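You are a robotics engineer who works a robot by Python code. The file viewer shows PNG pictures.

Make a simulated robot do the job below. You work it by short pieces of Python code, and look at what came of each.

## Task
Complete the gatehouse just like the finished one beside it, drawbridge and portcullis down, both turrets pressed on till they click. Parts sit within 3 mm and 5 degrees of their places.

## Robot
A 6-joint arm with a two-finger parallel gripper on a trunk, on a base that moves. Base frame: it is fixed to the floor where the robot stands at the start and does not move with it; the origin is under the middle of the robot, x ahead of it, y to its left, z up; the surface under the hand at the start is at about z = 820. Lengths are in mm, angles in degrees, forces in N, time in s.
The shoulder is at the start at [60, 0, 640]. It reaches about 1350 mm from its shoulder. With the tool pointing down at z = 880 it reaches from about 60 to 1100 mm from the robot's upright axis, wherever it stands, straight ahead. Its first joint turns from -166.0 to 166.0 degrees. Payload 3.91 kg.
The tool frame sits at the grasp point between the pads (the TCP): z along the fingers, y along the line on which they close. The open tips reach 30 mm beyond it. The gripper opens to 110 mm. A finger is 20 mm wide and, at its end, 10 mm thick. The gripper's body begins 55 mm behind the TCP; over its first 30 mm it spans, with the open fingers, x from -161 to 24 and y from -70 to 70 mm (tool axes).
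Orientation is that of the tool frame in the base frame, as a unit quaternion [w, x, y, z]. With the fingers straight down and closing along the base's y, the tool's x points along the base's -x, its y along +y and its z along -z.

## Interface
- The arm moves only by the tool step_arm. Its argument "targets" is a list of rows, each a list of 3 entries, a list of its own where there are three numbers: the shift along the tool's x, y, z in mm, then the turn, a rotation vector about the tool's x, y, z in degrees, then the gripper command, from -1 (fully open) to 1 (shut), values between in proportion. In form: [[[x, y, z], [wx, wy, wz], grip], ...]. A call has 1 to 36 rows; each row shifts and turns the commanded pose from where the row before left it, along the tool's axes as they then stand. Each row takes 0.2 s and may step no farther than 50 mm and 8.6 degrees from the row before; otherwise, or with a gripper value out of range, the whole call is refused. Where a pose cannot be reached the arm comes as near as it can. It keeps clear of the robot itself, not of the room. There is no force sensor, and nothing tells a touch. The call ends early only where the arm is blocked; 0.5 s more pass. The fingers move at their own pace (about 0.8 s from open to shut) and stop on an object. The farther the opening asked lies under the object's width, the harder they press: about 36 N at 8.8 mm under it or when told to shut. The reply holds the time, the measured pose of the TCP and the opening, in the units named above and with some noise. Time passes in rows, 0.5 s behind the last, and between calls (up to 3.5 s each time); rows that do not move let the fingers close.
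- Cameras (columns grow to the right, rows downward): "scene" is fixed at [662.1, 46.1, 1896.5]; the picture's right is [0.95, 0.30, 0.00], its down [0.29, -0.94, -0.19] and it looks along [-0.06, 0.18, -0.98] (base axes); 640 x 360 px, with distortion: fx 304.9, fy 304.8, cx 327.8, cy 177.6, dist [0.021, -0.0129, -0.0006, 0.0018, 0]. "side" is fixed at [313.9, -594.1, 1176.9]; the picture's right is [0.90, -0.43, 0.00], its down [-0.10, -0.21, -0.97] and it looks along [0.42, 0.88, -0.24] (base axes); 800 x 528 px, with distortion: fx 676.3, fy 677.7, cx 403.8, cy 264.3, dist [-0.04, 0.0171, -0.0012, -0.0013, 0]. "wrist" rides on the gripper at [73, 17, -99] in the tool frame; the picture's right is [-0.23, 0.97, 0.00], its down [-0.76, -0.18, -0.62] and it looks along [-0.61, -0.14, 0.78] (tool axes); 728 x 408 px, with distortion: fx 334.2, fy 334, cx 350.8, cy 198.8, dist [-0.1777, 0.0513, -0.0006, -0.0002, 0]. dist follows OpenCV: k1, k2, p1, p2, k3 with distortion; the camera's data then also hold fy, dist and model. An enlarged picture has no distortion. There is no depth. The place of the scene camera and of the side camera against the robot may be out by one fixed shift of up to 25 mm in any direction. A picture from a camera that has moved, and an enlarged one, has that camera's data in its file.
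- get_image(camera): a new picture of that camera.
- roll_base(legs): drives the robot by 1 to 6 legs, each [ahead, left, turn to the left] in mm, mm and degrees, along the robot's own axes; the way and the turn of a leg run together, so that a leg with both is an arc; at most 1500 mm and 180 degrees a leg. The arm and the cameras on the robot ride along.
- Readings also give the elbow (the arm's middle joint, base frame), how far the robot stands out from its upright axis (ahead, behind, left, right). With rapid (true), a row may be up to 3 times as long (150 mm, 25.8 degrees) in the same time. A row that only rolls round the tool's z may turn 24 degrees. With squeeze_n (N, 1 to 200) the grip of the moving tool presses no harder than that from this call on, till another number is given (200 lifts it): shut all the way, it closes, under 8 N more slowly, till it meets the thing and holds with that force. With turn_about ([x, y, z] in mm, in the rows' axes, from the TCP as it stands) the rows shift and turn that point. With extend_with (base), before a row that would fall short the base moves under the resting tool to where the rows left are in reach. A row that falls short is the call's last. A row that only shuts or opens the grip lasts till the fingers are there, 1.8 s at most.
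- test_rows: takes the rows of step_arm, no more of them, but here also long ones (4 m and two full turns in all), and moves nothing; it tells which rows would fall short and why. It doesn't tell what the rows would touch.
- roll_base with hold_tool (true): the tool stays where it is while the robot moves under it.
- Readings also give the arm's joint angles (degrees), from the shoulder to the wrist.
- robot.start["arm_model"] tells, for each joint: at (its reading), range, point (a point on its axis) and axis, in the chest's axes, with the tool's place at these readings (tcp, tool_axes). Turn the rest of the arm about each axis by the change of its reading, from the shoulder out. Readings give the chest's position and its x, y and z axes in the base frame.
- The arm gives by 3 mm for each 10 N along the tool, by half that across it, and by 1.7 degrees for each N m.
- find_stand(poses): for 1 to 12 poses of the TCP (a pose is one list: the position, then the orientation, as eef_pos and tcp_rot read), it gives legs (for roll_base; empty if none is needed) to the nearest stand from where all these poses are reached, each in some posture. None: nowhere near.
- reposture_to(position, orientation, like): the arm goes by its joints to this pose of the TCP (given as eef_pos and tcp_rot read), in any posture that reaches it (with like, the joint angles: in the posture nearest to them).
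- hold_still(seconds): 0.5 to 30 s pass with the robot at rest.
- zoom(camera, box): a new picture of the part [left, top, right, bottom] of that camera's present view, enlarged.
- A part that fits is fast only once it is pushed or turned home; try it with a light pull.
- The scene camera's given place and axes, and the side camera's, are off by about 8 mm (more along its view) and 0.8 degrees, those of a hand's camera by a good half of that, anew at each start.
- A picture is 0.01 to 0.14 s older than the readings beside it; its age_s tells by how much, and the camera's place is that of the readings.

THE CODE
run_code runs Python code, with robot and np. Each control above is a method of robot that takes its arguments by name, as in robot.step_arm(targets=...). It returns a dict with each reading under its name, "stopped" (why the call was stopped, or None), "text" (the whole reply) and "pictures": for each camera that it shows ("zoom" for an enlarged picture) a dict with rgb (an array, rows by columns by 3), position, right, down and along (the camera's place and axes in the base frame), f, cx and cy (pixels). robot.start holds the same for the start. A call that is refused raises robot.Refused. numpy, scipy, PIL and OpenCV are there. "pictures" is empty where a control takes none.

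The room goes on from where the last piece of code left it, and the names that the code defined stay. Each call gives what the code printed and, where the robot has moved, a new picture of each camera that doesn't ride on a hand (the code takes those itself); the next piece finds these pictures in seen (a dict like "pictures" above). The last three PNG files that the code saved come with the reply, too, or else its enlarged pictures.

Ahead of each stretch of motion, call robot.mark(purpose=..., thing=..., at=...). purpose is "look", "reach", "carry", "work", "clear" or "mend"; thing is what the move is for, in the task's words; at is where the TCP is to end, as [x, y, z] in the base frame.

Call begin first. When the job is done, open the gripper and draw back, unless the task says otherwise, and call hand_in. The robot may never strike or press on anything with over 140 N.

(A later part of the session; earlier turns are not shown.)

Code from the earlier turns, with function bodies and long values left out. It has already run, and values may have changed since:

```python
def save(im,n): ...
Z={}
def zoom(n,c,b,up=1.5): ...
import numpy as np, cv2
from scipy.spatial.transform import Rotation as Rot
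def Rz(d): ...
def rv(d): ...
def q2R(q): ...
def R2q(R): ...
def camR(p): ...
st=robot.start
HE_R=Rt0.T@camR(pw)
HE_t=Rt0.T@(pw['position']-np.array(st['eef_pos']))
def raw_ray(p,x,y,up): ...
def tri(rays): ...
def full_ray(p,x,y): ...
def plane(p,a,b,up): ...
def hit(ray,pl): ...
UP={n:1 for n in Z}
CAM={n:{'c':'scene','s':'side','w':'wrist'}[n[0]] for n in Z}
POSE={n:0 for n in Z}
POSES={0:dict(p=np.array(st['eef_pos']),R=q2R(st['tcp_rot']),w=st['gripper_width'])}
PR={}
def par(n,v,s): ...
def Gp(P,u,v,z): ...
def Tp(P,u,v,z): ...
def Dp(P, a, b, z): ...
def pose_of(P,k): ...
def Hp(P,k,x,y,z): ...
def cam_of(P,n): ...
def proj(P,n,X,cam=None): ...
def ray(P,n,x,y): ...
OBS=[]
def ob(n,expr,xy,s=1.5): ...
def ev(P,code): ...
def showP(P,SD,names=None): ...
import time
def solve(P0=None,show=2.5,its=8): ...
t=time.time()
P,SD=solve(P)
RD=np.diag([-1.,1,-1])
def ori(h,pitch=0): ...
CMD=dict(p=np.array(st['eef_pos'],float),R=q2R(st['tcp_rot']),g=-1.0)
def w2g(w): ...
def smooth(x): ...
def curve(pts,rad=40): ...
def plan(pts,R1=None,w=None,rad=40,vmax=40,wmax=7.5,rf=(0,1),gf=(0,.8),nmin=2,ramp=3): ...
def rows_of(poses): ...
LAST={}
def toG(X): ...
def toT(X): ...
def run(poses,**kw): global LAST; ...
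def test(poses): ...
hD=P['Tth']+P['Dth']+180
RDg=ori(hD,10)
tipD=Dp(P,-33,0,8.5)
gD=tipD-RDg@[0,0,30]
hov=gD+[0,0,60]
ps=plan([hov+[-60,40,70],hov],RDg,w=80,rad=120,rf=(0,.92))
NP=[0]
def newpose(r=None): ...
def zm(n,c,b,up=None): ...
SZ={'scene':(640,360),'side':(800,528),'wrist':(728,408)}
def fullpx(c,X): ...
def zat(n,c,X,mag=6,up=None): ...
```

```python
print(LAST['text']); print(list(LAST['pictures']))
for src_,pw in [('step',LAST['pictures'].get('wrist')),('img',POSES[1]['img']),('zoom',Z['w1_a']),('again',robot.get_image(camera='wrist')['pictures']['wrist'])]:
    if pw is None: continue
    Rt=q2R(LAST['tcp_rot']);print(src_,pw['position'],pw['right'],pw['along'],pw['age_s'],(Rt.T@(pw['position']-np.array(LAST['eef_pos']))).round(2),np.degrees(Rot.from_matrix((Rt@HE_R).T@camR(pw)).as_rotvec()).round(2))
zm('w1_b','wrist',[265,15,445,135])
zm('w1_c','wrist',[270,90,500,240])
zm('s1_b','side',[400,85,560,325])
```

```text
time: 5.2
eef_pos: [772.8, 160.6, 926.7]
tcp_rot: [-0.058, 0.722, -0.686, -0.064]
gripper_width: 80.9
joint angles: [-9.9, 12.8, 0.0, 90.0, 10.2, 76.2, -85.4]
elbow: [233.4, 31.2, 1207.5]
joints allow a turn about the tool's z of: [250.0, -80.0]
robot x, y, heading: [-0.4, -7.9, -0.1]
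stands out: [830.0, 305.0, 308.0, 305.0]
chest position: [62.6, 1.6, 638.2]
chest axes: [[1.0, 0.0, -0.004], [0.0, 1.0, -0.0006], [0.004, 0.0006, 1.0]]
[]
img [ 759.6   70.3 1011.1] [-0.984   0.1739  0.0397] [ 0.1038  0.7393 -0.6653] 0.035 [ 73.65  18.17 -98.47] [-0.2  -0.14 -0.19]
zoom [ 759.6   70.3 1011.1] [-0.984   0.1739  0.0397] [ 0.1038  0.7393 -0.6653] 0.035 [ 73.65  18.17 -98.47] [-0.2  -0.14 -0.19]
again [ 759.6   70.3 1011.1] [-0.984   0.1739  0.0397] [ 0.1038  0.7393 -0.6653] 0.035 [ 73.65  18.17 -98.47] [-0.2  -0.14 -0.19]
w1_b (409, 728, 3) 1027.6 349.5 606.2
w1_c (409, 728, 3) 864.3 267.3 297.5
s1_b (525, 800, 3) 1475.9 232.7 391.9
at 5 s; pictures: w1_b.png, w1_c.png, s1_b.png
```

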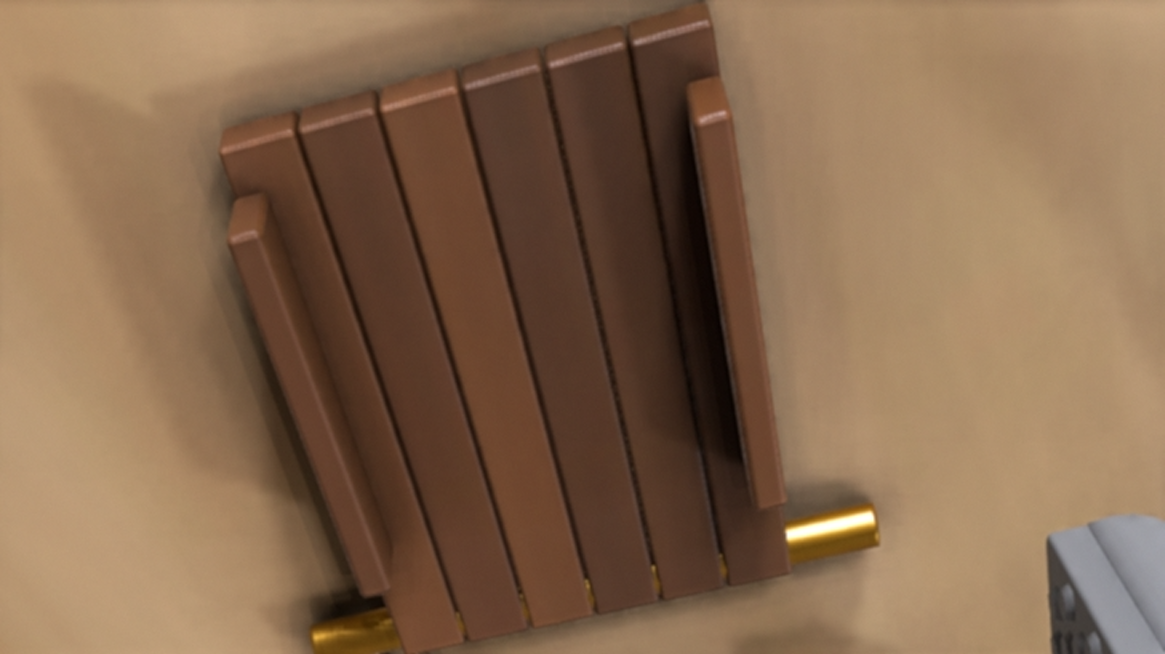

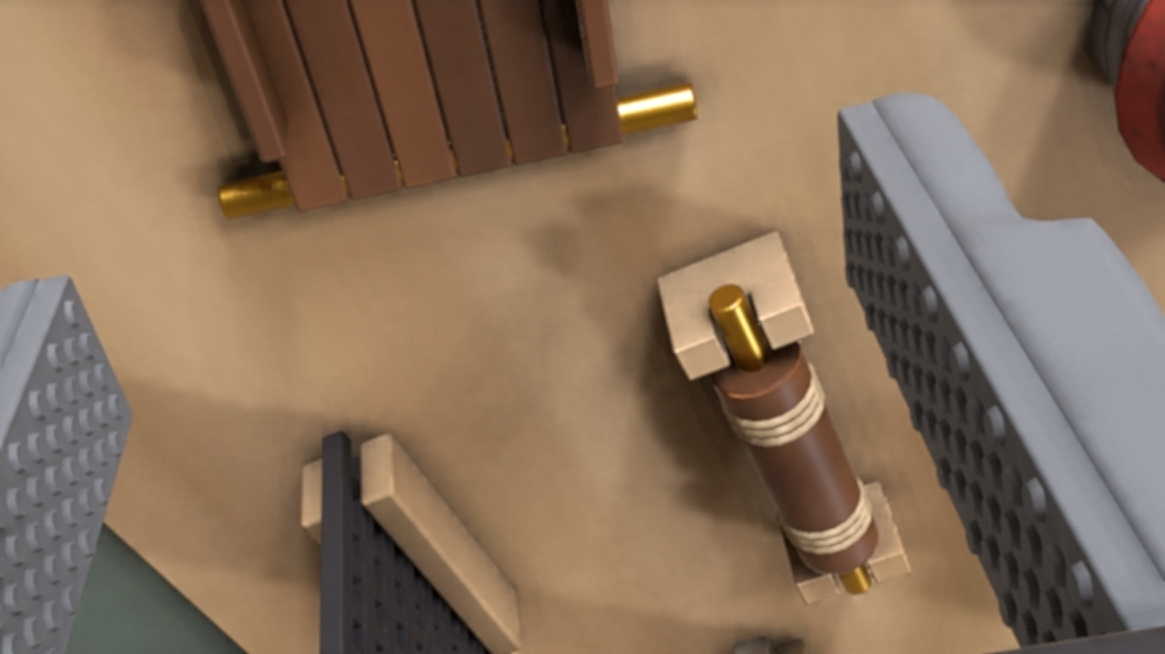

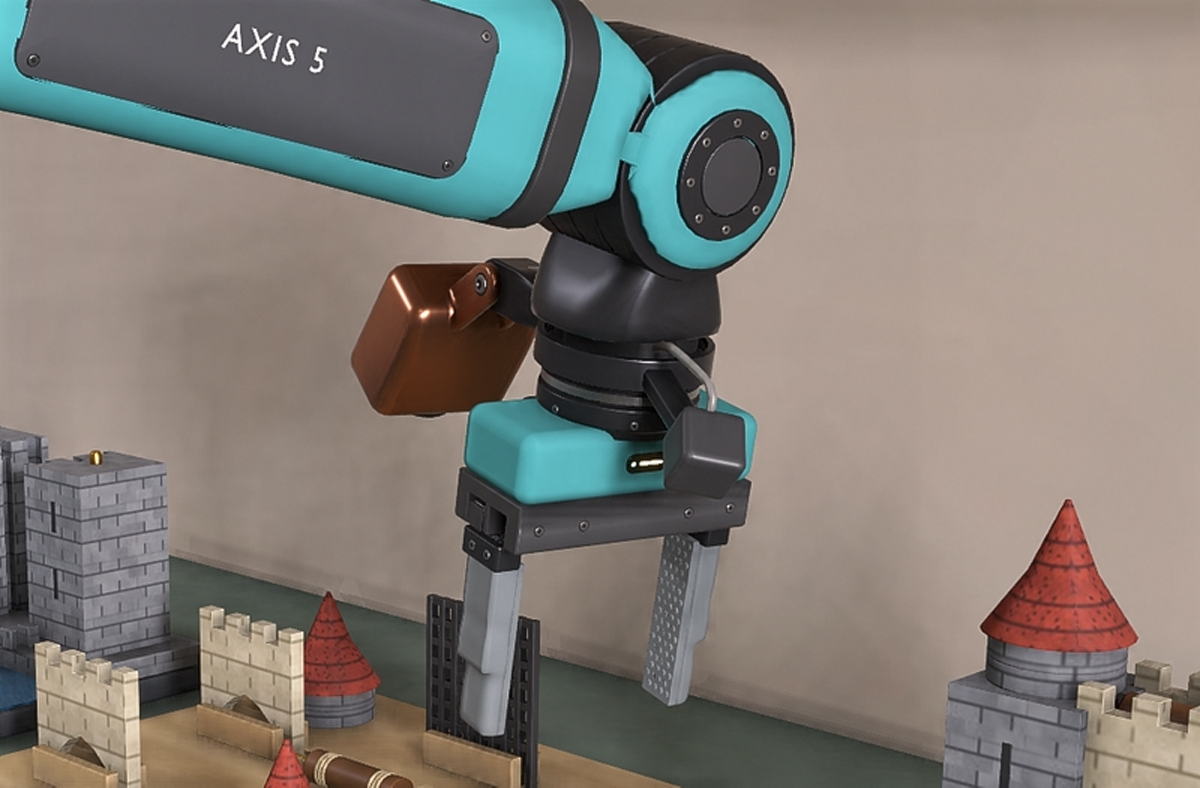

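```python
HES=[]  # samples of the hand-eye from noisy readings
POSES[0]['img']=st['pictures']['wrist']
def rebase():
    global HE_R,HE_t
    Rs=[d['Rr'].T@camR(d['img']) for d in POSES.values()];HE_R=Rot.from_matrix(Rs).mean().as_matrix()
    ts=[]
    for d in POSES.values():
        d['R']=camR(d['img'])@HE_R.T;ts.append(d['R'].T@(np.array(d['img']['position'])-d['pr']))
    HE_t=(np.sum(ts,0)+2*np.array([73,17,-99.]))/(len(ts)+2)
    for d in POSES.values(): d['p']=np.array(d['img']['position'])-d['R']@HE_t
for k,d in POSES.items(): d['pr']=d['p'].copy();d['Rr']=d['R'].copy()
rebase();print(HE_t)
def addpose(k,sp=.25,sr=.06):
    for a in 'xyz': par(f'k{k}_p'+a,0,sp);par(f'k{k}_r'+a,0,sr)
    par(f'w{k}',POSES[k]['w']/2,.4)
def newpose(r=None):
    r=r or LAST;NP[0]+=1;k=NP[0]
    pw=robot.get_image(camera='wrist')['pictures']['wrist']
    POSES[k]=d=dict(pr=np.array(r['eef_pos'],float),Rr=q2R(r['tcp_rot']),w=r['gripper_width'],cmd=(CMD['p'].copy(),CMD['R'].copy()),img=pw)
    d['R']=camR(pw)@HE_R.T;d['p']=np.array(pw['position'])-d['R']@HE_t
    print('pose',k,'camera-derived minus command',(d['p']-CMD['p']).round(2),np.degrees(Rot.from_matrix(d['R']@CMD['R'].T).as_rotvec()).round(2),'G',toG(d['p']).round(1))
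    return k
addpose(0);addpose(1)
for n,v,s in [('Cu',11.5,3),('Cv',40,5),('Cv2',33,5),('Ch',19,5),('fx',9.8,.3),('fz',30,.3)]: par(n,v,s)
OBS[:]=[o for o in OBS if not o[1].startswith('H(')]
ob('w0_b','H(0,fx,-w0,fz)',(166,61),4);ob('w0_b','H(0,-fx,-w0,fz)',(248,215),4);ob('w0_c','H(0,fx,w0,fz)',(751,145),3)
ob('s_grip2','H(0,0,-w0-8,fz)',(636,734),3);ob('s_grip2','H(0,fx,w0,fz)',(507,675),3);ob('c_grip','H(0,0,-w0-7,fz)',(497,622),4)
ob('w1_b','D(-Dl,-Dw,Dt)',(221,153),2.5);ob('w1_b','D(-Dl,Dw,Dt)',(713,24),2.5);ob('w1_b','D(Db,Dw,Dt)',(790,574),2)
ob('w1_c','D(Db,-Dw,Dt)',(299,211),2);ob('w1_c','D(Db,Dw,Dt)',(621,143),2);ob('w1_c','D(0,-Da,Dt/2)',(222,201),2);ob('w1_c','D(0,Da,Dt/2)',(695,103),2)
ob('w1_c','T(Lu,Lv-Ll,Lh)',(727,298),2)
for e,q,s in [('T(Lu+Cu,Lv-Cv,0)',(659,278),(459,711)),('T(Lu-Cu,Lv-Cv,0)',(778,231),(364,742)),('T(Lu+Cu,Lv-Cv,Ch)',(677,352),(460,602)),('T(Lu-Cu,Lv-Cv,Ch)',(803,306),(362,631))]: ob('w1_c',e,q,2);ob('s_tr2',e,s)
ob('w1_c','T(Lu+Cu,Lv-Cv2,Ch)',(691,379),2);ob('w1_c','T(Lu-Cu,Lv-Cv2,Ch)',(813,333),2);ob('s_tr2','T(Lu-Cu,Lv-Cv2,Ch)',(331,621))
ob('w1_c','T(Lu-Cu,Lv+Cv,Ch)',(910,571),3);ob('w1_c','T(Lu+Cu,Lv+Cv,Ch)',(806,603),3)
ob('w1_a','T(Tu,-Tv,0)',(14,183));ob('w1_a','T(T1u,T1v,Tuh)',(1129,360),2)
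ob('w1_c','T(Pu+Pt,Pv-Pw,0)',(322,437),2.5);ob('w1_c','T(Pu-Pt,Pv-Pw,0)',(347,431),2.5)
ob('w1_c','H(1,fx,-w1,fz)',(70,276),3);ob('w1_c','H(1,-fx,-w1,fz)',(133,416),3);ob('w1_c','H(1,fx,w1,fz)',(838,111),3);ob('w1_c','H(1,-fx,w1,fz)',(847,283),4)
ob('s1_a','H(1,fx,-w1,fz)',(795,249),2);ob('s1_a','H(1,-fx,-w1,fz)',(734,206),2);ob('s1_a','H(1,fx,w1,fz)',(418,316),3)
# screws on the gripper's body
for n,v in [('sx',19),('sy1',34),('sy2',56),('sz',-64)]: par(n,v,10)
ob('w0_c','H(0,sx,sy1,sz)',(729,554),3);ob('w0_c','H(0,sx,sy2,sz)',(1022,513),3);ob('w0_c','H(0,sx,-sy1,sz)',(127,639),3)
for y,q in [('sy2',(538,530)),('sy1',(584,525)),('-sy1',(689,512)),('-sy2',(730,507))]: ob('s1_b',f'H(1,sx,{y},sz)',q,1.2)
P,SD=solve(P);showP(P,SD)
tipD=Dp(P,-33,0,8.5);hD=P['Tth']+P['Dth']+180;RDg=ori(hD,10);print(tipD-RDg@[0,0,30],gD)
```

```text
[ 73.00482712  17.47965507 -98.95484535]
rms 0.57 154 last step 0.0
   w0_a G(-a,-vo,Hp) [401. 518.] [-1.8 -6.2]
scene_px=1.41(5.35); scene_rx=-0.07(0.11); scene_py=2.76(5.32); scene_ry=-0.44(0.11); scene_pz=-1.23(5.25); scene_rz=0.31(0.09); side_px=-3.73(5.32); side_rx=-0.13(0.05); side_py=-1.34(5.27); side_ry=0.15(0.10); side_pz=-1.75(5.23); side_rz=0.22(0.04); sh_x=-6.13(5.33); wrist_px=2.32(0.33); wrist_rx=0.03(0.08); sh_y=3.74(5.28); wrist_py=-2.85(0.21); wrist_ry=-0.09(0.07); sh_z=-7.86(5.24); wrist_pz=-2.72(0.49); wrist_rz=0.08(0.09); Gx=677.21(0.54); Gy=591.19(0.60); Gth=16.68(0.11); zt=819.78(0.86); a=28.92(0.10); vi=30.40(0.18); vo=81.77(0.21); Ht=125.61(0.84); Hp=25.35(0.87); pfu=-49.25(0.29); pv=97.15(0.30); pbu=39.49(0.49); g1=-24.34(0.22); g2=-14.64(0.21); gd=5.51(0.24); m=3.49(0.21); md=15.36(0.29); pegv=56.90(0.39); pegh=6.76(0.30); Tx=720.66(0.33); Ty=267.85(0.39); Tth=16.94(0.09); Th=7.31(0.76); Tu=134.94(0.24); Tv=180.00(0.26);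 WAu=-69.58(0.27); WAv=110.50(0.27); WBu=30.79(0.27); WBv=110.55(0.29); Wt=3.83(0.08); Ww=34.89(0.10); Wh=63.91(0.17); Pu=80.67(0.26); Pv=0.21(0.28); Pt=2.29(0.12); Pw=34.98(0.14); Ph=81.74(0.23); T1u=-87.72(0.32); T1v=-52.75(0.36); T2u=90.69(0.48); T2v=119.36(0.51); Tuh=66.01(0.19); Lu=0.27(0.26); Lv=-0.10(0.38); Lh=14.87(0.28); Ll=44.23(0.34); Du=30.43(0.24); Dv=-83.64(0.30); Dth=75.65(0.13); Dw=26.17(0.09); Dl=64.65(0.24); Dt=5.66(0.21); Da=38.09(0.17); Db=2.67(0.26); Dr=3.00(1.00); k0_px=0.01(0.25); k0_rx=-0.04(0.06); k0_py=-0.07(0.25); k0_ry=0.01(0.06); k0_pz=-0.03(0.23); k0_rz=-0.01(0.06); w0=55.63(0.25); k1_px=-0.01(0.25); k1_rx=0.01(0.06); k1_py=0.07(0.25); k1_ry=0.02(0.06); k1_pz=0.03(0.23); k1_rz=-0.01(0.06); w1=41.14(0.17); Cu=10.80(0.10); Cv=40.56(0.31); Cv2=33.29(0.38); Ch=18.89(0.18); fx=9.77(0.14); fz=30.03(0.30); sx=23.38(0.40); sy1=25.28(0.22); sy2=46.13(0.31); sz=-64.05(0.46)
[775.85616946 158.53767642 865.12971701] [773.74777199 160.74443519 866.30772424]
at 5 s; pictures: none, as the robot has not moved
```

```python
def crop(n,box,s,name=None,segs=None,gain=1.0,grid=True):
    # box in displayed pixels of picture n; s = further magnification
    up=UP[n];im=Z[n]['rgb'].astype(np.float32)*gain;x0,y0,x1,y1=box
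    W,Hh=int((x1-x0)*s),int((y1-y0)*s)
    xs=((np.arange(W)/s+x0)+.5)/up-.5;ys=((np.arange(Hh)/s+y0)+.5)/up-.5
    mx,my=np.meshgrid(xs.astype(np.float32),ys.astype(np.float32))
    o=np.clip(cv2.remap(im,mx,my,cv2.INTER_CUBIC),0,255).astype(np.uint8)
    for sg in segs or []:
        q=(proj(P,n,np.array(sg))-[x0,y0])*s
        cv2.polylines(o,[np.round(q*16).astype(np.int32)],False,(0,255,0),1,cv2.LINE_AA,4)
    if grid:
        stp=10 if s>=4 else (20 if s>=2 else 50)
        for x in range(int(np.ceil(x0/stp)*stp),int(x1),stp):
            cv2.line(o,(int((x-x0)*s),0),(int((x-x0)*s),8),(255,255,0),1);cv2.putText(o,str(x),(int((x-x0)*s)-12,20),0,.38,(255,255,0),1,cv2.LINE_AA)
        for y in range(int(np.ceil(y0/stp)*stp),int(y1),stp):
            cv2.line(o,(0,int((y-y0)*s)),(8,int((y-y0)*s)),(255,255,0),1);cv2.putText(o,str(y),(10,int((y-y0)*s)+4),0,.38,(255,255,0),1,cv2.LINE_AA)
    if name: save(o,name+'.png')
    return o
a=crop('c_unf3',(555,385,665,475),5,gain=1.4);b=crop('c_unf3',(555,590,665,680),5,gain=1.4);save(np.hstack([a,b]),'k1.png')
a=crop('s_unf2',(275,550,405,650),5,gain=1.4);b=crop('s_unf2',(460,610,590,710),5,gain=1.4);save(np.hstack([a,b]),'k2.png')
a=crop('c_fin2',(560,145,680,235),5,gain=1.4);b=crop('c_fin2',(560,410,680,500),5,gain=1.4);save(np.hstack([a,b]),'k3.png')
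```

```text
at 5 s; pictures: k1.png, k2.png, k3.png
```

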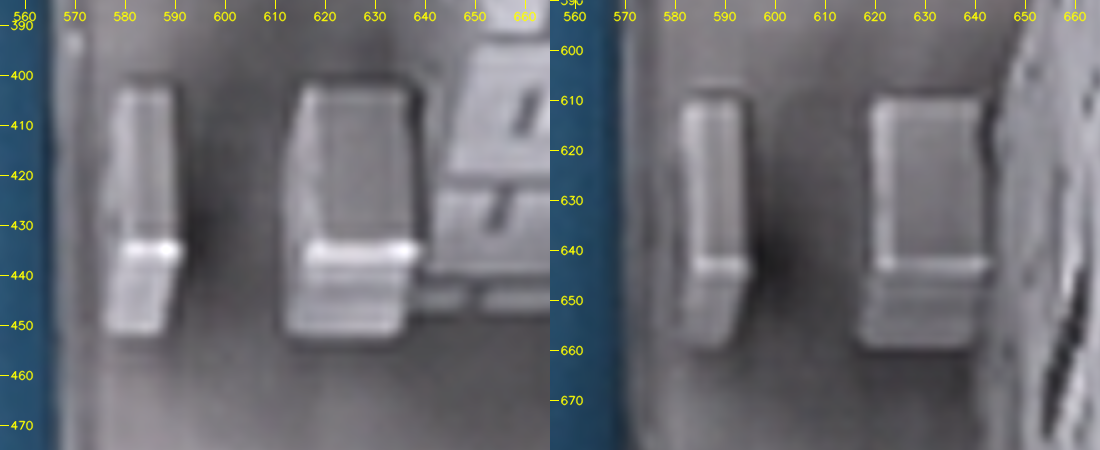

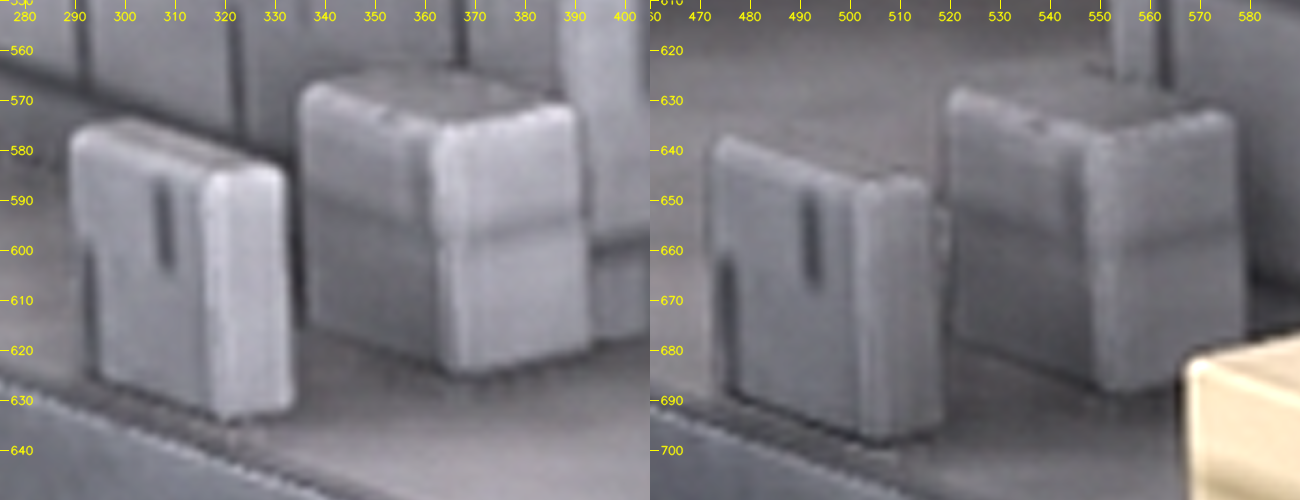

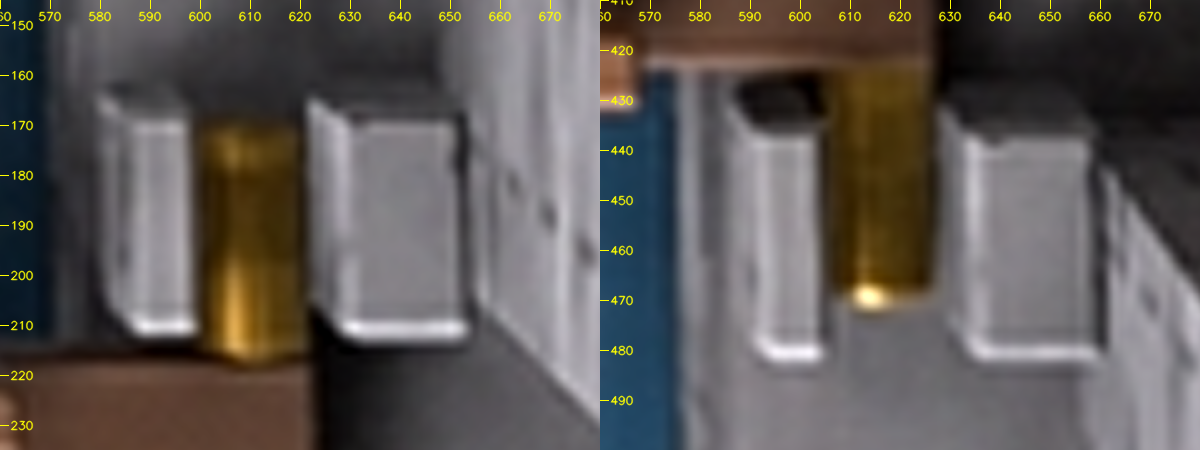

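```python
for n,v in [('q0',-46),('q1',-42.5),('q2',-35),('q3',-28),('qi',27.5),('qo',38.5),('qh',10.5)]: par(n,v,3)
for e,q in [('G(q0,qo,Hp+qh)',(578.5,402)),('G(q1,qo,Hp+qh)',(590,402)),('G(q1,qi,Hp+qh)',(591.3,435.5)),('G(q0,qi,Hp)',(575.5,452)),('G(q1,qi,Hp)',(587.5,452)),('G(q2,qo,Hp+qh)',(615.5,402)),('G(q3,qo,Hp+qh)',(637.5,402)),('G(q2,qi,Hp+qh)',(616,435.5)),('G(q3,qi,Hp+qh)',(638.7,435.5)),('G(q2,qi,Hp)',(612,452.3)),('G(q3,qi,Hp)',(635.3,452.3)),
 ('G(q0,-qi,Hp+qh)',(581.7,609)),('G(q1,-qi,Hp+qh)',(593.7,609)),('G(q1,-qo,Hp+qh)',(595,643.5)),('G(q2,-qi,Hp+qh)',(619.3,609)),('G(q3,-qi,Hp+qh)',(641.5,609)),('G(q2,-qo,Hp+qh)',(620,643)),('G(q3,-qo,Hp+qh)',(643,643)),('G(q2,-qo,Hp)',(616.5,659.7)),('G(q3,-qo,Hp)',(639.5,659.7))]: ob('c_unf3',e,q,1.2)
for e,q in [('G(q0,qo,Hp+qh)',(288.5,576)),('G(q1,qi,Hp+qh)',(332,583.5)),('G(q1,qi,Hp)',(334,632)),('G(q0,qi,Hp)',(319,634.5)),('G(q2,qo,Hp+qh)',(334.5,567)),('G(q3,qi,Hp+qh)',(390.5,570.5)),('G(q2,qi,Hp)',(366,625.5)),('G(q3,qi,Hp)',(393,620)),
 ('G(q0,-qi,Hp+qh)',(472,638)),('G(q0,-qo,Hp)',(504,699)),('G(q1,-qo,Hp)',(519,696)),('G(q2,-qi,Hp+qh)',(519,628)),('G(q3,-qo,Hp+qh)',(577,632.5)),('G(q2,-qo,Hp)',(552,689))]: ob('s_unf2',e,q,1.5)
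P,SD=solve(P);showP(P,SD,'Gx Gy Gth zt a vi vo Ht Hp q0 q1 q2 q3 qi qo qh Dr Dt'.split())
hD=P['Tth']+P['Dth']+180;RDg=ori(hD,10);tipD=Dp(P,-33,0,4.6);gD=tipD-RDg@[0,0,30]
# offset between command and camera-derived pose
def cal_off():
    k=NP[0];p,R=pose_of(P,k);return p-POSES[k]['cmd'][0],R@POSES[k]['cmd'][1].T
op,oR=cal_off();print(op,np.degrees(Rot.from_matrix(oR).as_rotvec()))
robot.mark(purpose='reach',thing='drawbridge',at=gD.round(1).tolist())
ps=plan([gD-op+[0,0,25],gD-op],oR.T@RDg,w=64,rad=25,vmax=18,rf=(0,.6))
ps.append((ps[-1][0],ps[-1][1],1.0))
run(ps,squeeze_n=20);k=newpose()
zm('w2_a','wrist',[200,40,540,250]);zat('s2_a','side',tipD+[0,0,15],6)
```

```text
rms 0.56 188 last step 0.0
   s_unf2 G(pfu,pv,Hp) [142. 581.] [-0.5 -4.1]
   w0_a G(-a,-vo,Hp) [401. 518.] [-1.9 -5.6]
Gx=677.20(0.54); Gy=591.09(0.60); Gth=16.68(0.11); zt=819.73(0.86); a=28.91(0.10); vi=30.40(0.18); vo=81.80(0.20); Ht=125.64(0.83); Hp=25.77(0.83); q0=-47.92(0.18); q1=-44.38(0.18); q2=-36.65(0.17); q3=-29.89(0.17); qi=28.41(0.12); qo=39.50(0.13); qh=10.63(0.15); Dr=3.00(1.00); Dt=5.65(0.20)
[-1.44269078 -0.53888703 -0.01655544] [-0.01704814  0.11390658 -0.10992665]
t=7.9 rows=7 stopped=None pos=[776.1, 158.4, 862.1] err=[-1.18 -0.71  0.88] rot err=[-0.03  0.14 -0.25] width=52.5 joints=[-9.7, 14.4, 0.0, 94.6, 10.6, 69.9, -86.2]
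pose 2 camera-derived minus command [-0.79 -2.02  1.71] [ 0.02  0.32 -0.26] G [ -29.5 -444.2   43.2]
w2_a (409, 728, 3) 593.4 322.9 311.5
s2_a (525, 800, 3) 4021.9 -22.3 -164.6
at 8 s; pictures: scene, side, w2_a.png, s2_a.png
```

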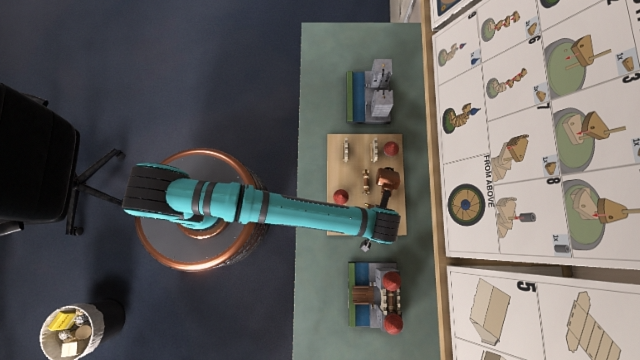

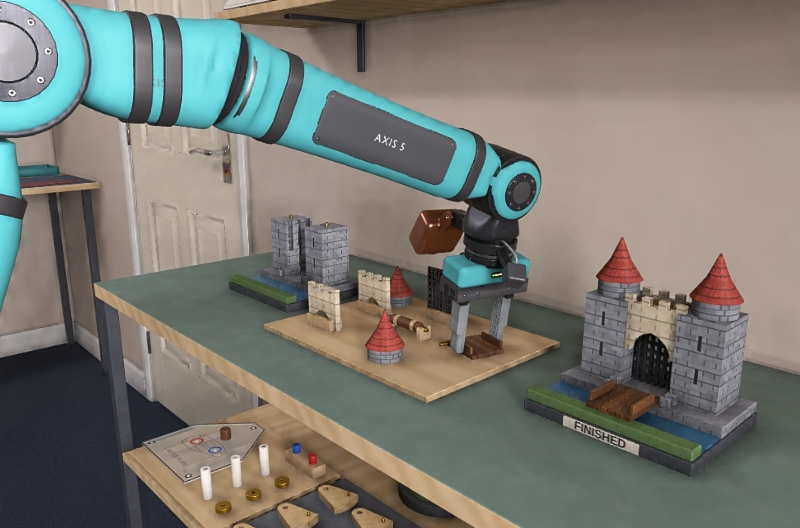

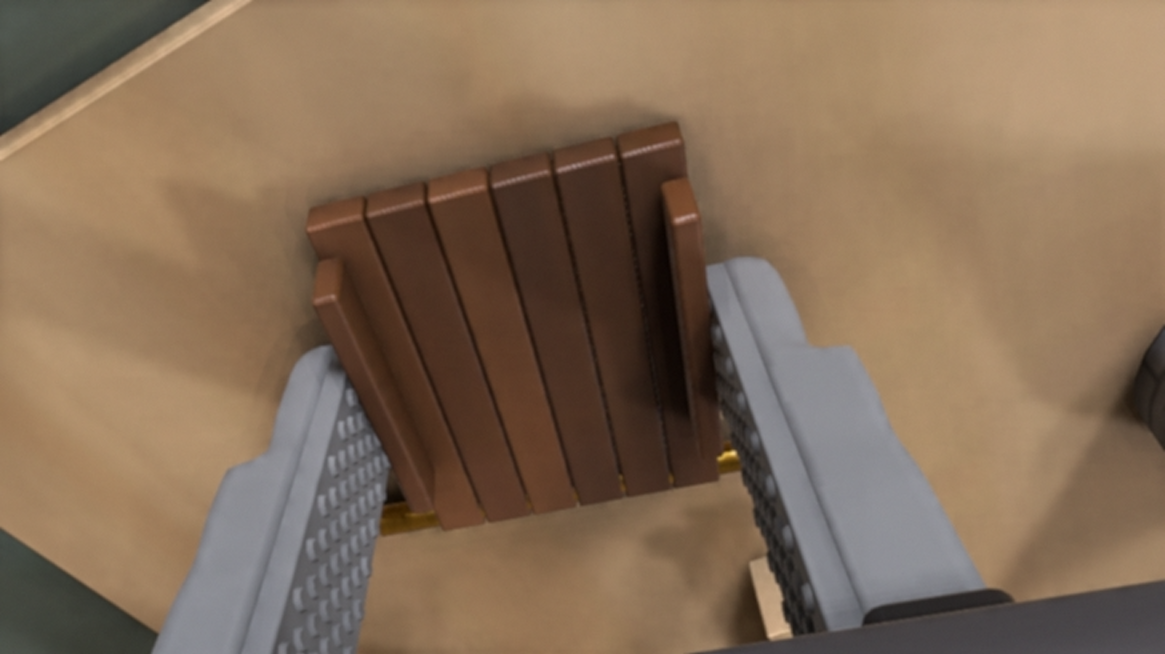

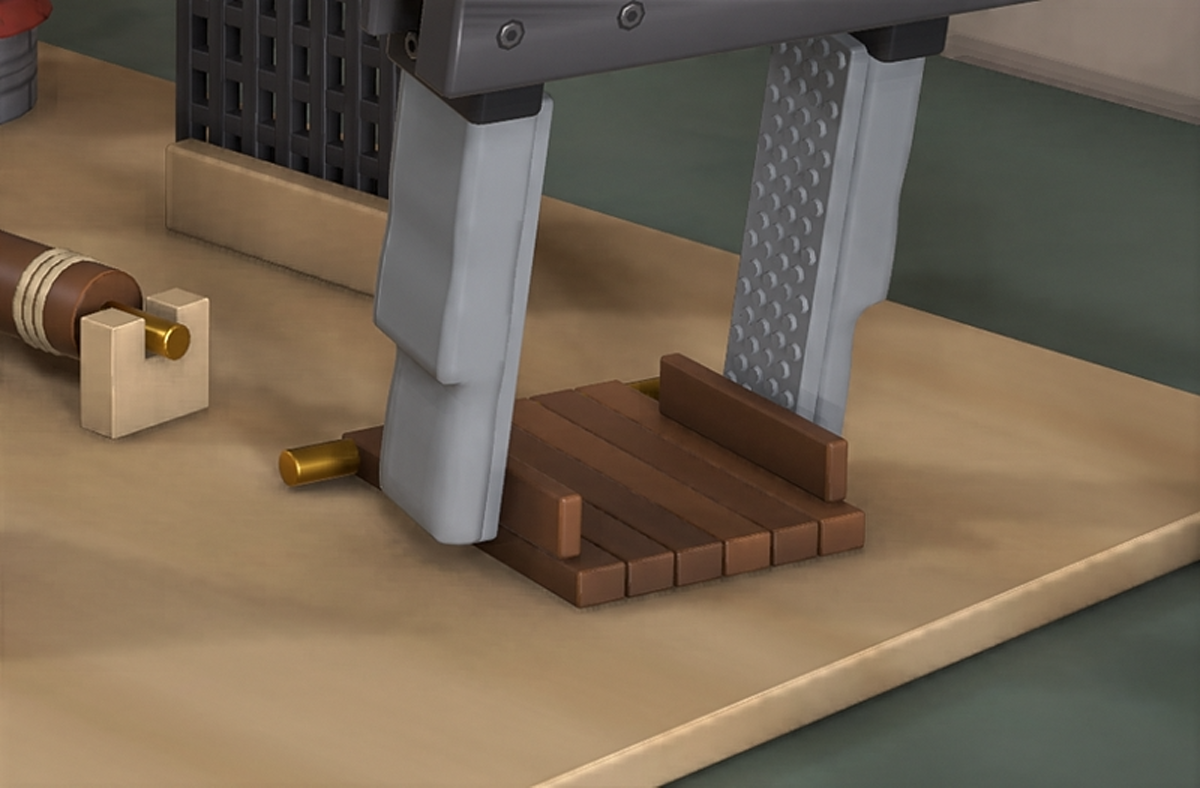

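```python
def setavg(k):
    d=POSES[k];Rw=camR(d['img'])@HE_R.T
    d['R']=Rot.from_matrix([Rw,d['Rr']]).mean().as_matrix()
    d['p']=(np.array(d['img']['position'])-d['R']@HE_t+d['pr'])/2
def addpose(k,sp=.4,sr=.11):
    for a in 'xyz': par(f'k{k}_p'+a,0,sp);par(f'k{k}_r'+a,0,sr)
    par(f'w{k}',POSES[k]['w']/2+.6,.35)
def newpose(r=None):
    r=r or LAST;NP[0]+=1;k=NP[0]
    pw=robot.get_image(camera='wrist')['pictures']['wrist']
    POSES[k]=d=dict(pr=np.array(r['eef_pos'],float),Rr=q2R(r['tcp_rot']),w=r['gripper_width'],cmd=(CMD['p'].copy(),CMD['R'].copy()),img=pw)
    setavg(k)
    print('pose',k,'mean reading minus command',(d['p']-CMD['p']).round(2),np.degrees(Rot.from_matrix(d['R']@CMD['R'].T).as_rotvec()).round(2),'G',toG(d['p']).round(1))
    return k
for k in POSES: setavg(k);addpose(k)
# held things: pose in the tool frame
def held(name,t,R,st_=2.,sr=1.5):
    HELD[name]=(np.array(t),np.array(R))
    for a in 'xyz': par(f'{name}_t{a}',0,st_);par(f'{name}_r{a}',0,sr)
HELD={}
def held_pose(P,name):
    t,R=HELD[name];return t+np.array([P[f'{name}_t{a}'] for a in 'xyz']),R@rv([P[f'{name}_r{a}'] for a in 'xyz'])
def Op(P,name,k,x,y,z):
    t,R=held_pose(P,name);return Hp(P,k,*(t+R@np.array([x,y,z])))
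import builtins; builtins.Op=Op
p2,R2=POSES[2]['p'],POSES[2]['R']
held('B',R2.T@(Dp(P,0,0,0)-p2),R2.T@Rz(P['Tth']+P['Dth']))
for e,q in [('-Dl,-Dw,Dt',(307,231)),('-Dl,Dw,Dt',(684,141)),('Db,Dw,Dt',(718,481)),('Db,-Dw,Dt',(443,530))]: ob('w2_a',f'Op(P,"B",2,{e})',q,2)
for e,q in [('-Dl,Dw,Dt',(578,572)),('-Dl,-Dw,Dt',(864,511)),('-Dl,Dw,0',(579,608)),('-Dl,-Dw,0',(864,546)),('0,Da,Dt/2',(289,468))]: ob('s2_a',f'Op(P,"B",2,{e})',q,1.5)
ob('s2_a','H(2,sx,sy2,sz)',(511,34),1.5);ob('s2_a','H(2,sx,sy1,sz)',(631,15),1.5);ob('s2_a','H(2,fx,w2,fz)',(498,541),3)
P,SD=solve(P);showP(P,SD,[n for n in P if n[:2] in('B_','k2','k1','k0')]+['Gx','Gy','Gth','zt','Hp'])
print(held_pose(P,'B'))
def offs():
    for k in POSES:
        if k and f'k{k}_px' in P:
            p,R=pose_of(P,k);print(k,(p-POSES[k]['cmd'][0]).round(2),np.degrees(Rot.from_matrix(R@POSES[k]['cmd'][1].T).as_rotvec()).round(2))
offs()
def tool_for(name,Xo,Ro):
    t,R=held_pose(P,name);Rt=Ro@R.T;return Xo-Rt@t,Rt
uax=(P['q1']+P['q2'])/2
pB,RB=tool_for('B',Gp(P,uax,0,P['Hp']),Rz(P['Gth']))
op=np.array([-1.1,-.9,.6])
hov=pB-op+[0,0,18]
a0=CMD['p']+[0,0,95];mid=Gp(P,-105,-110,0);mid[2]=962
ps=plan([a0,mid,hov+Rz(P['Gth'])@[-6,0,38],hov],RB,rad=[70,120,30],rf=(.08,.8));test(ps)
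print(np.array([toG(p[0]) for p in ps]).round())
```

```text
rms 0.54 200 last step 0.0
   s_unf2 G(pfu,pv,Hp) [142. 581.] [-0.6 -4.1]
   w0_a G(-a,-vo,Hp) [401. 518.] [-2.  -5.4]
k0_px=0.05(0.38); k0_rx=-0.07(0.09); k0_py=-0.13(0.39); k0_ry=0.01(0.09); k0_pz=0.06(0.35); k0_rz=-0.04(0.09); k1_px=-0.36(0.32); k1_rx=0.02(0.09); k1_py=0.28(0.35); k1_ry=0.01(0.08); k1_pz=-0.06(0.28); k1_rz=0.00(0.09); k2_px=0.32(0.33); k2_rx=0.00(0.10); k2_py=-0.16(0.37); k2_ry=0.01(0.10); k2_pz=0.00(0.31); k2_rz=0.00(0.10); B_tx=0.53(0.37); B_rx=-0.18(0.27); B_ty=-0.59(0.24); B_ry=-0.05(0.25); B_tz=-0.76(0.52); B_rz=-0.32(0.22); Gx=676.54(0.65); Gy=590.62(0.73); Gth=16.74(0.12); zt=820.12(0.86); Hp=25.67(0.83)
(array([-31.78929487,  -0.08721989,  40.93949322]), array([[-0.98490009, -0.00218196, -0.17310992],
       [-0.00311562,  0.99998203,  0.00512194],
       [ 0.17309564,  0.00558394, -0.98488919]]))
1 [-1.59 -0.13  0.08] [-0.04  0.17 -0.11]
2 [-0.61 -1.54  1.29] [-0.01  0.24 -0.25]
21 every row is in reach
[[ -28. -442.   48.]
 [ -28. -442.   65.]
 [ -28. -439.   92.]
 [ -32. -426.  118.]
 [ -37. -401.  133.]
 [ -44. -372.  137.]
 [ -51. -343.  138.]
 [ -58. -313.  138.]
 [ -65. -284.  139.]
 [ -71. -255.  139.]
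 [ -78. -226.  140.]
 [ -84. -196.  140.]
 [ -90. -167.  140.]
 [ -94. -137.  139.]
 [ -97. -107.  137.]
 [ -97.  -77.  133.]
 [ -93.  -48.  127.]
 [ -87.  -20.  120.]
 [ -82.   -2.  101.]
 [ -79.    0.   85.]
 [ -78.    0.   78.]]
at 8 s; pictures: scene, side
```

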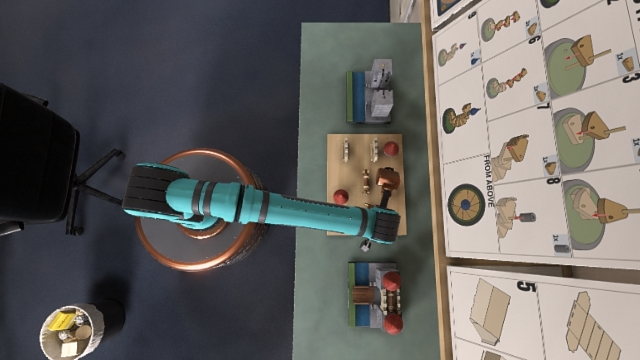

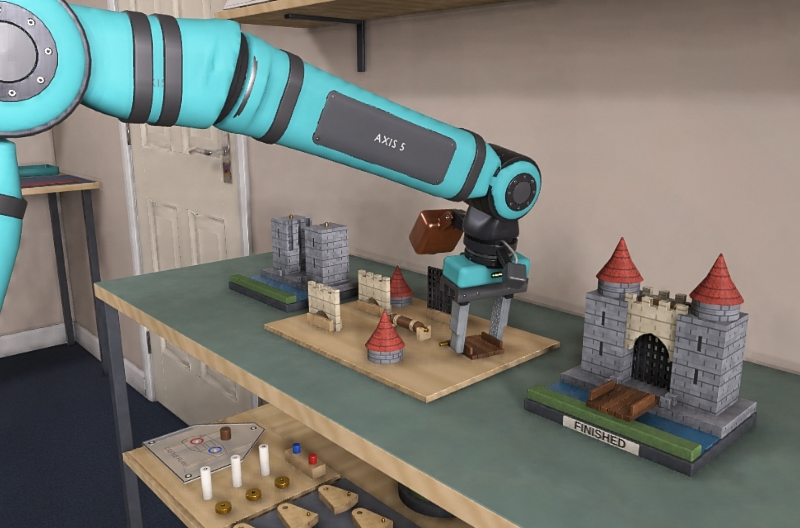

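```python
robot.mark(purpose='carry',thing='drawbridge',at=pB.round(1).tolist())
run(ps);k=newpose()
X=Gp(P,uax,0,P['Hp']+12)
zm('w3_a','wrist',[200,40,540,250]);zat('s3_a','side',X,6);zat('c3_a','scene',X,6)
```

```text
t=13.5 rows=21 stopped=None pos=[599.2, 566.3, 898.1] err=[-2.97 -2.29  0.1 ] rot err=[-0.26  0.03 -0.18] width=12.6 joints=[-47.7, 15.9, 0.0, 88.8, -5.5, 66.6, 32.8]
pose 3 mean reading minus command [-2.69 -2.14 -0.32] [-0.17 -0.06 -0.16] G [-80.8  -0.9  77.6]
w3_a (409, 728, 3) 593.4 322.9 311.5
s3_a (525, 800, 3) 4033.2 1070.7 216.1
c3_a (358, 640, 3) 1825.5 80.6 678.1
at 14 s; pictures: scene, side, w3_a.png, s3_a.png, c3_a.png
```

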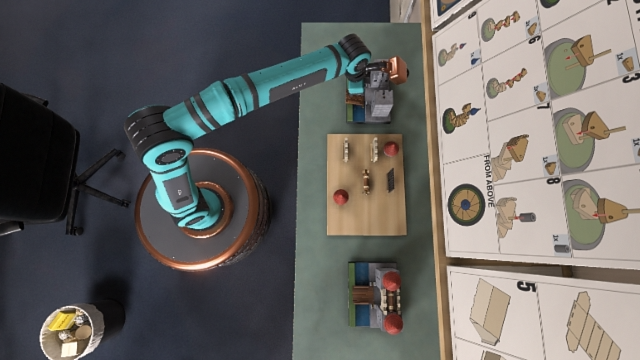

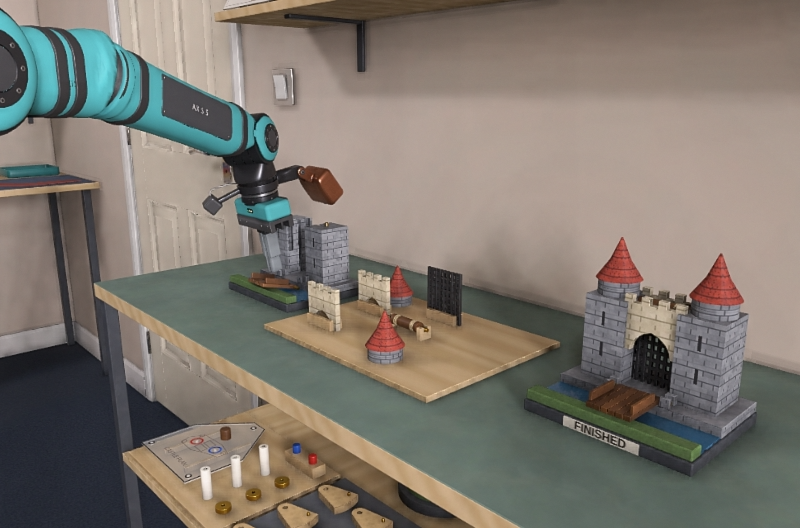

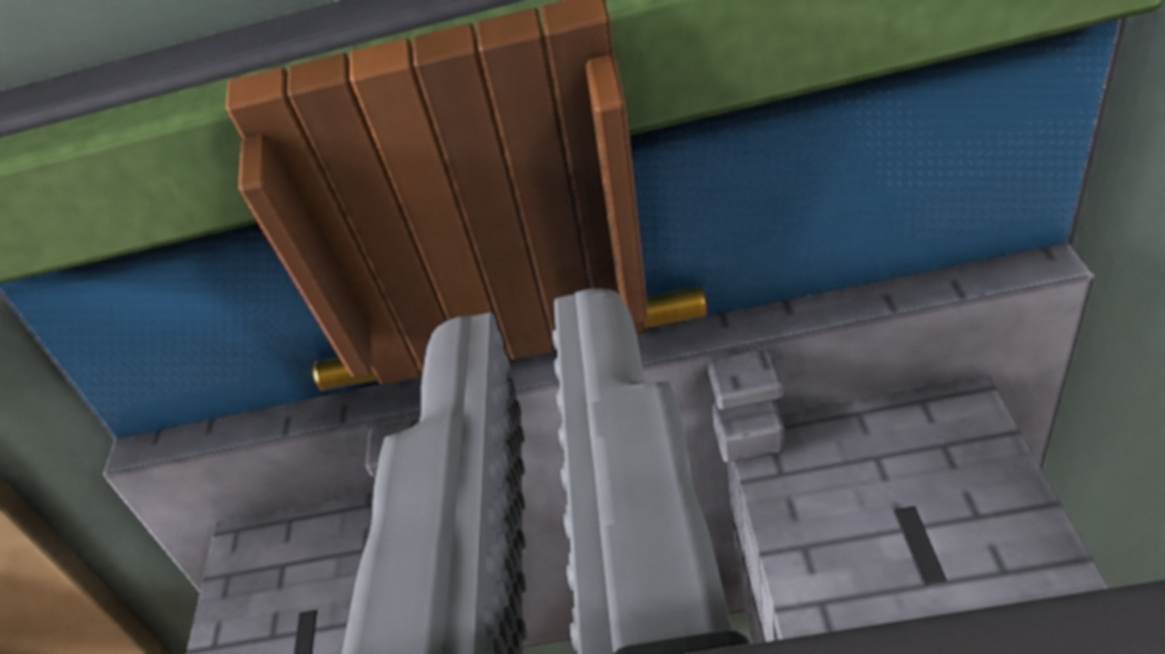

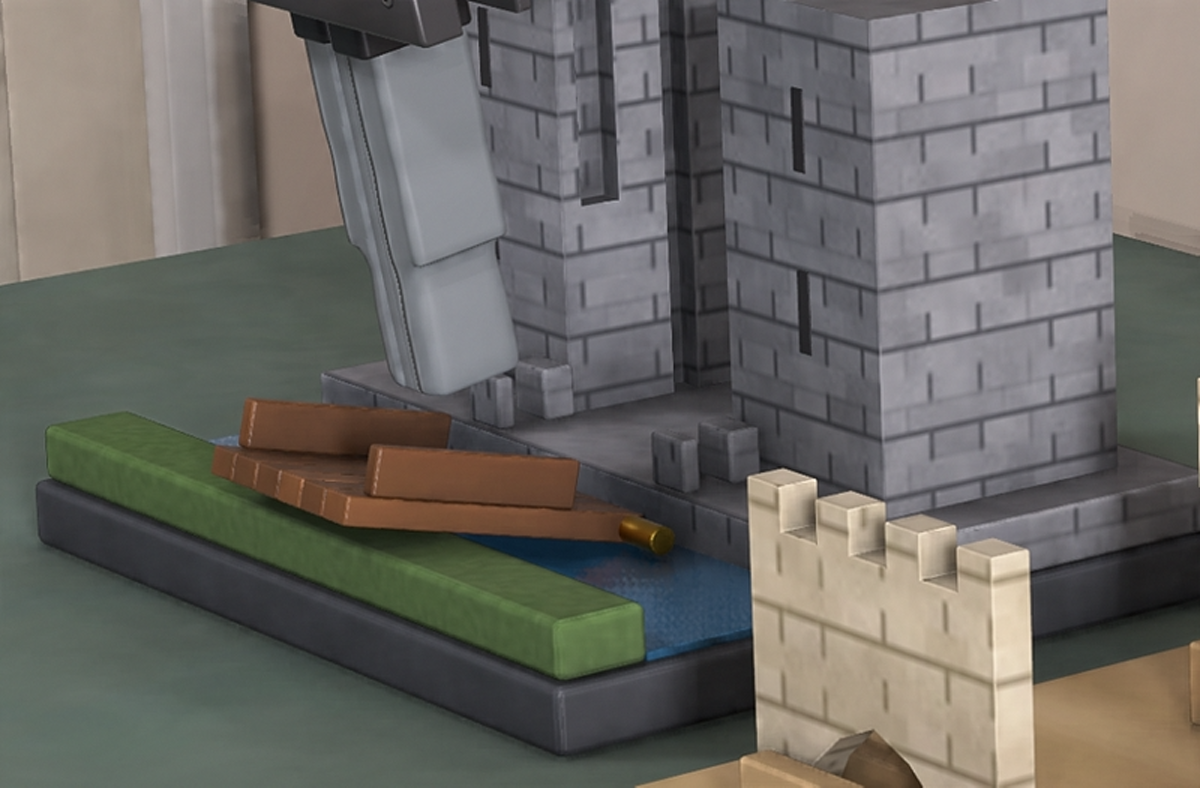

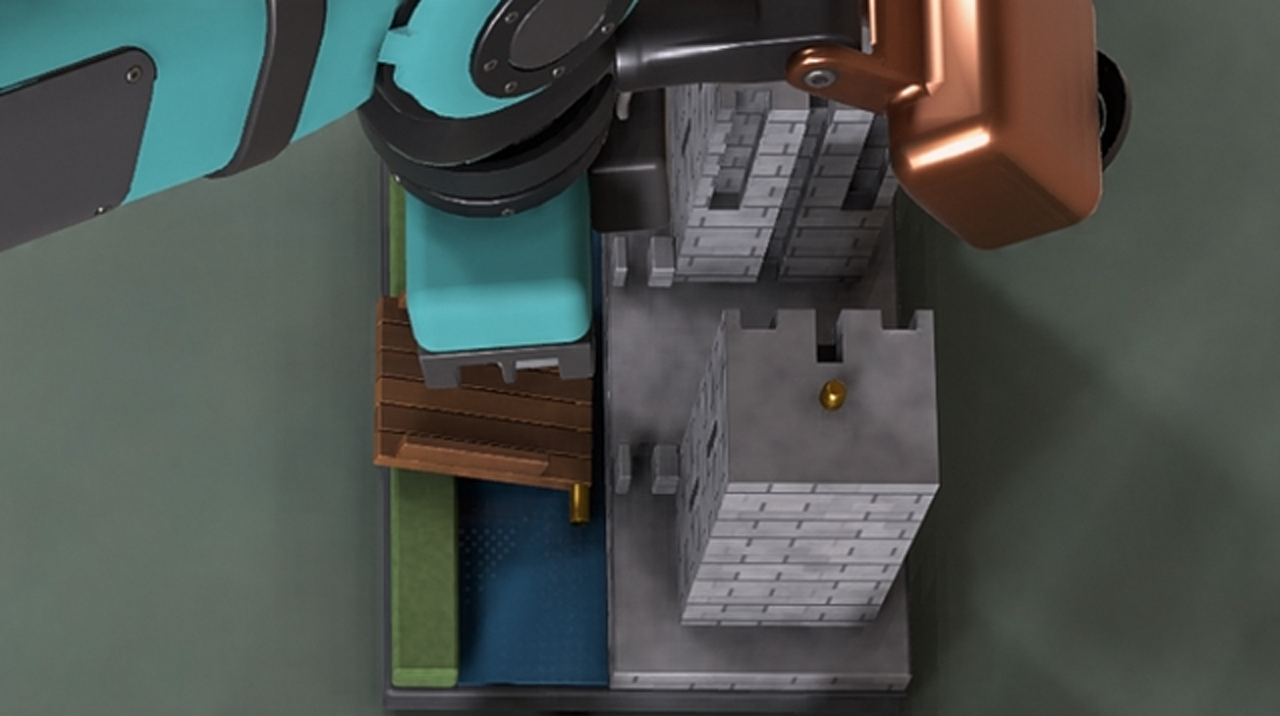

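```python
r=robot.get_image(camera='wrist');print(r['pictures']['wrist']['position'],Z['w3_a']['position'],POSES[3]['img']['position'])
zm('w3_b','wrist',[240,15,440,175]);zm('w3_c','wrist',[370,95,540,245]);zm('w3_d','wrist',[190,100,380,250])
```

```text
[509.  558.1 982.8] [509.8 556.8 982. ] [509.5 557.5 982.1]
w3_b (409, 728, 3) 783.2 391.8 464.5
w3_c (409, 728, 3) 845.7 81.0 283.7
w3_d (409, 728, 3) 862.1 545.3 270.1
at 14 s; pictures: w3_b.png, w3_c.png, w3_d.png
```

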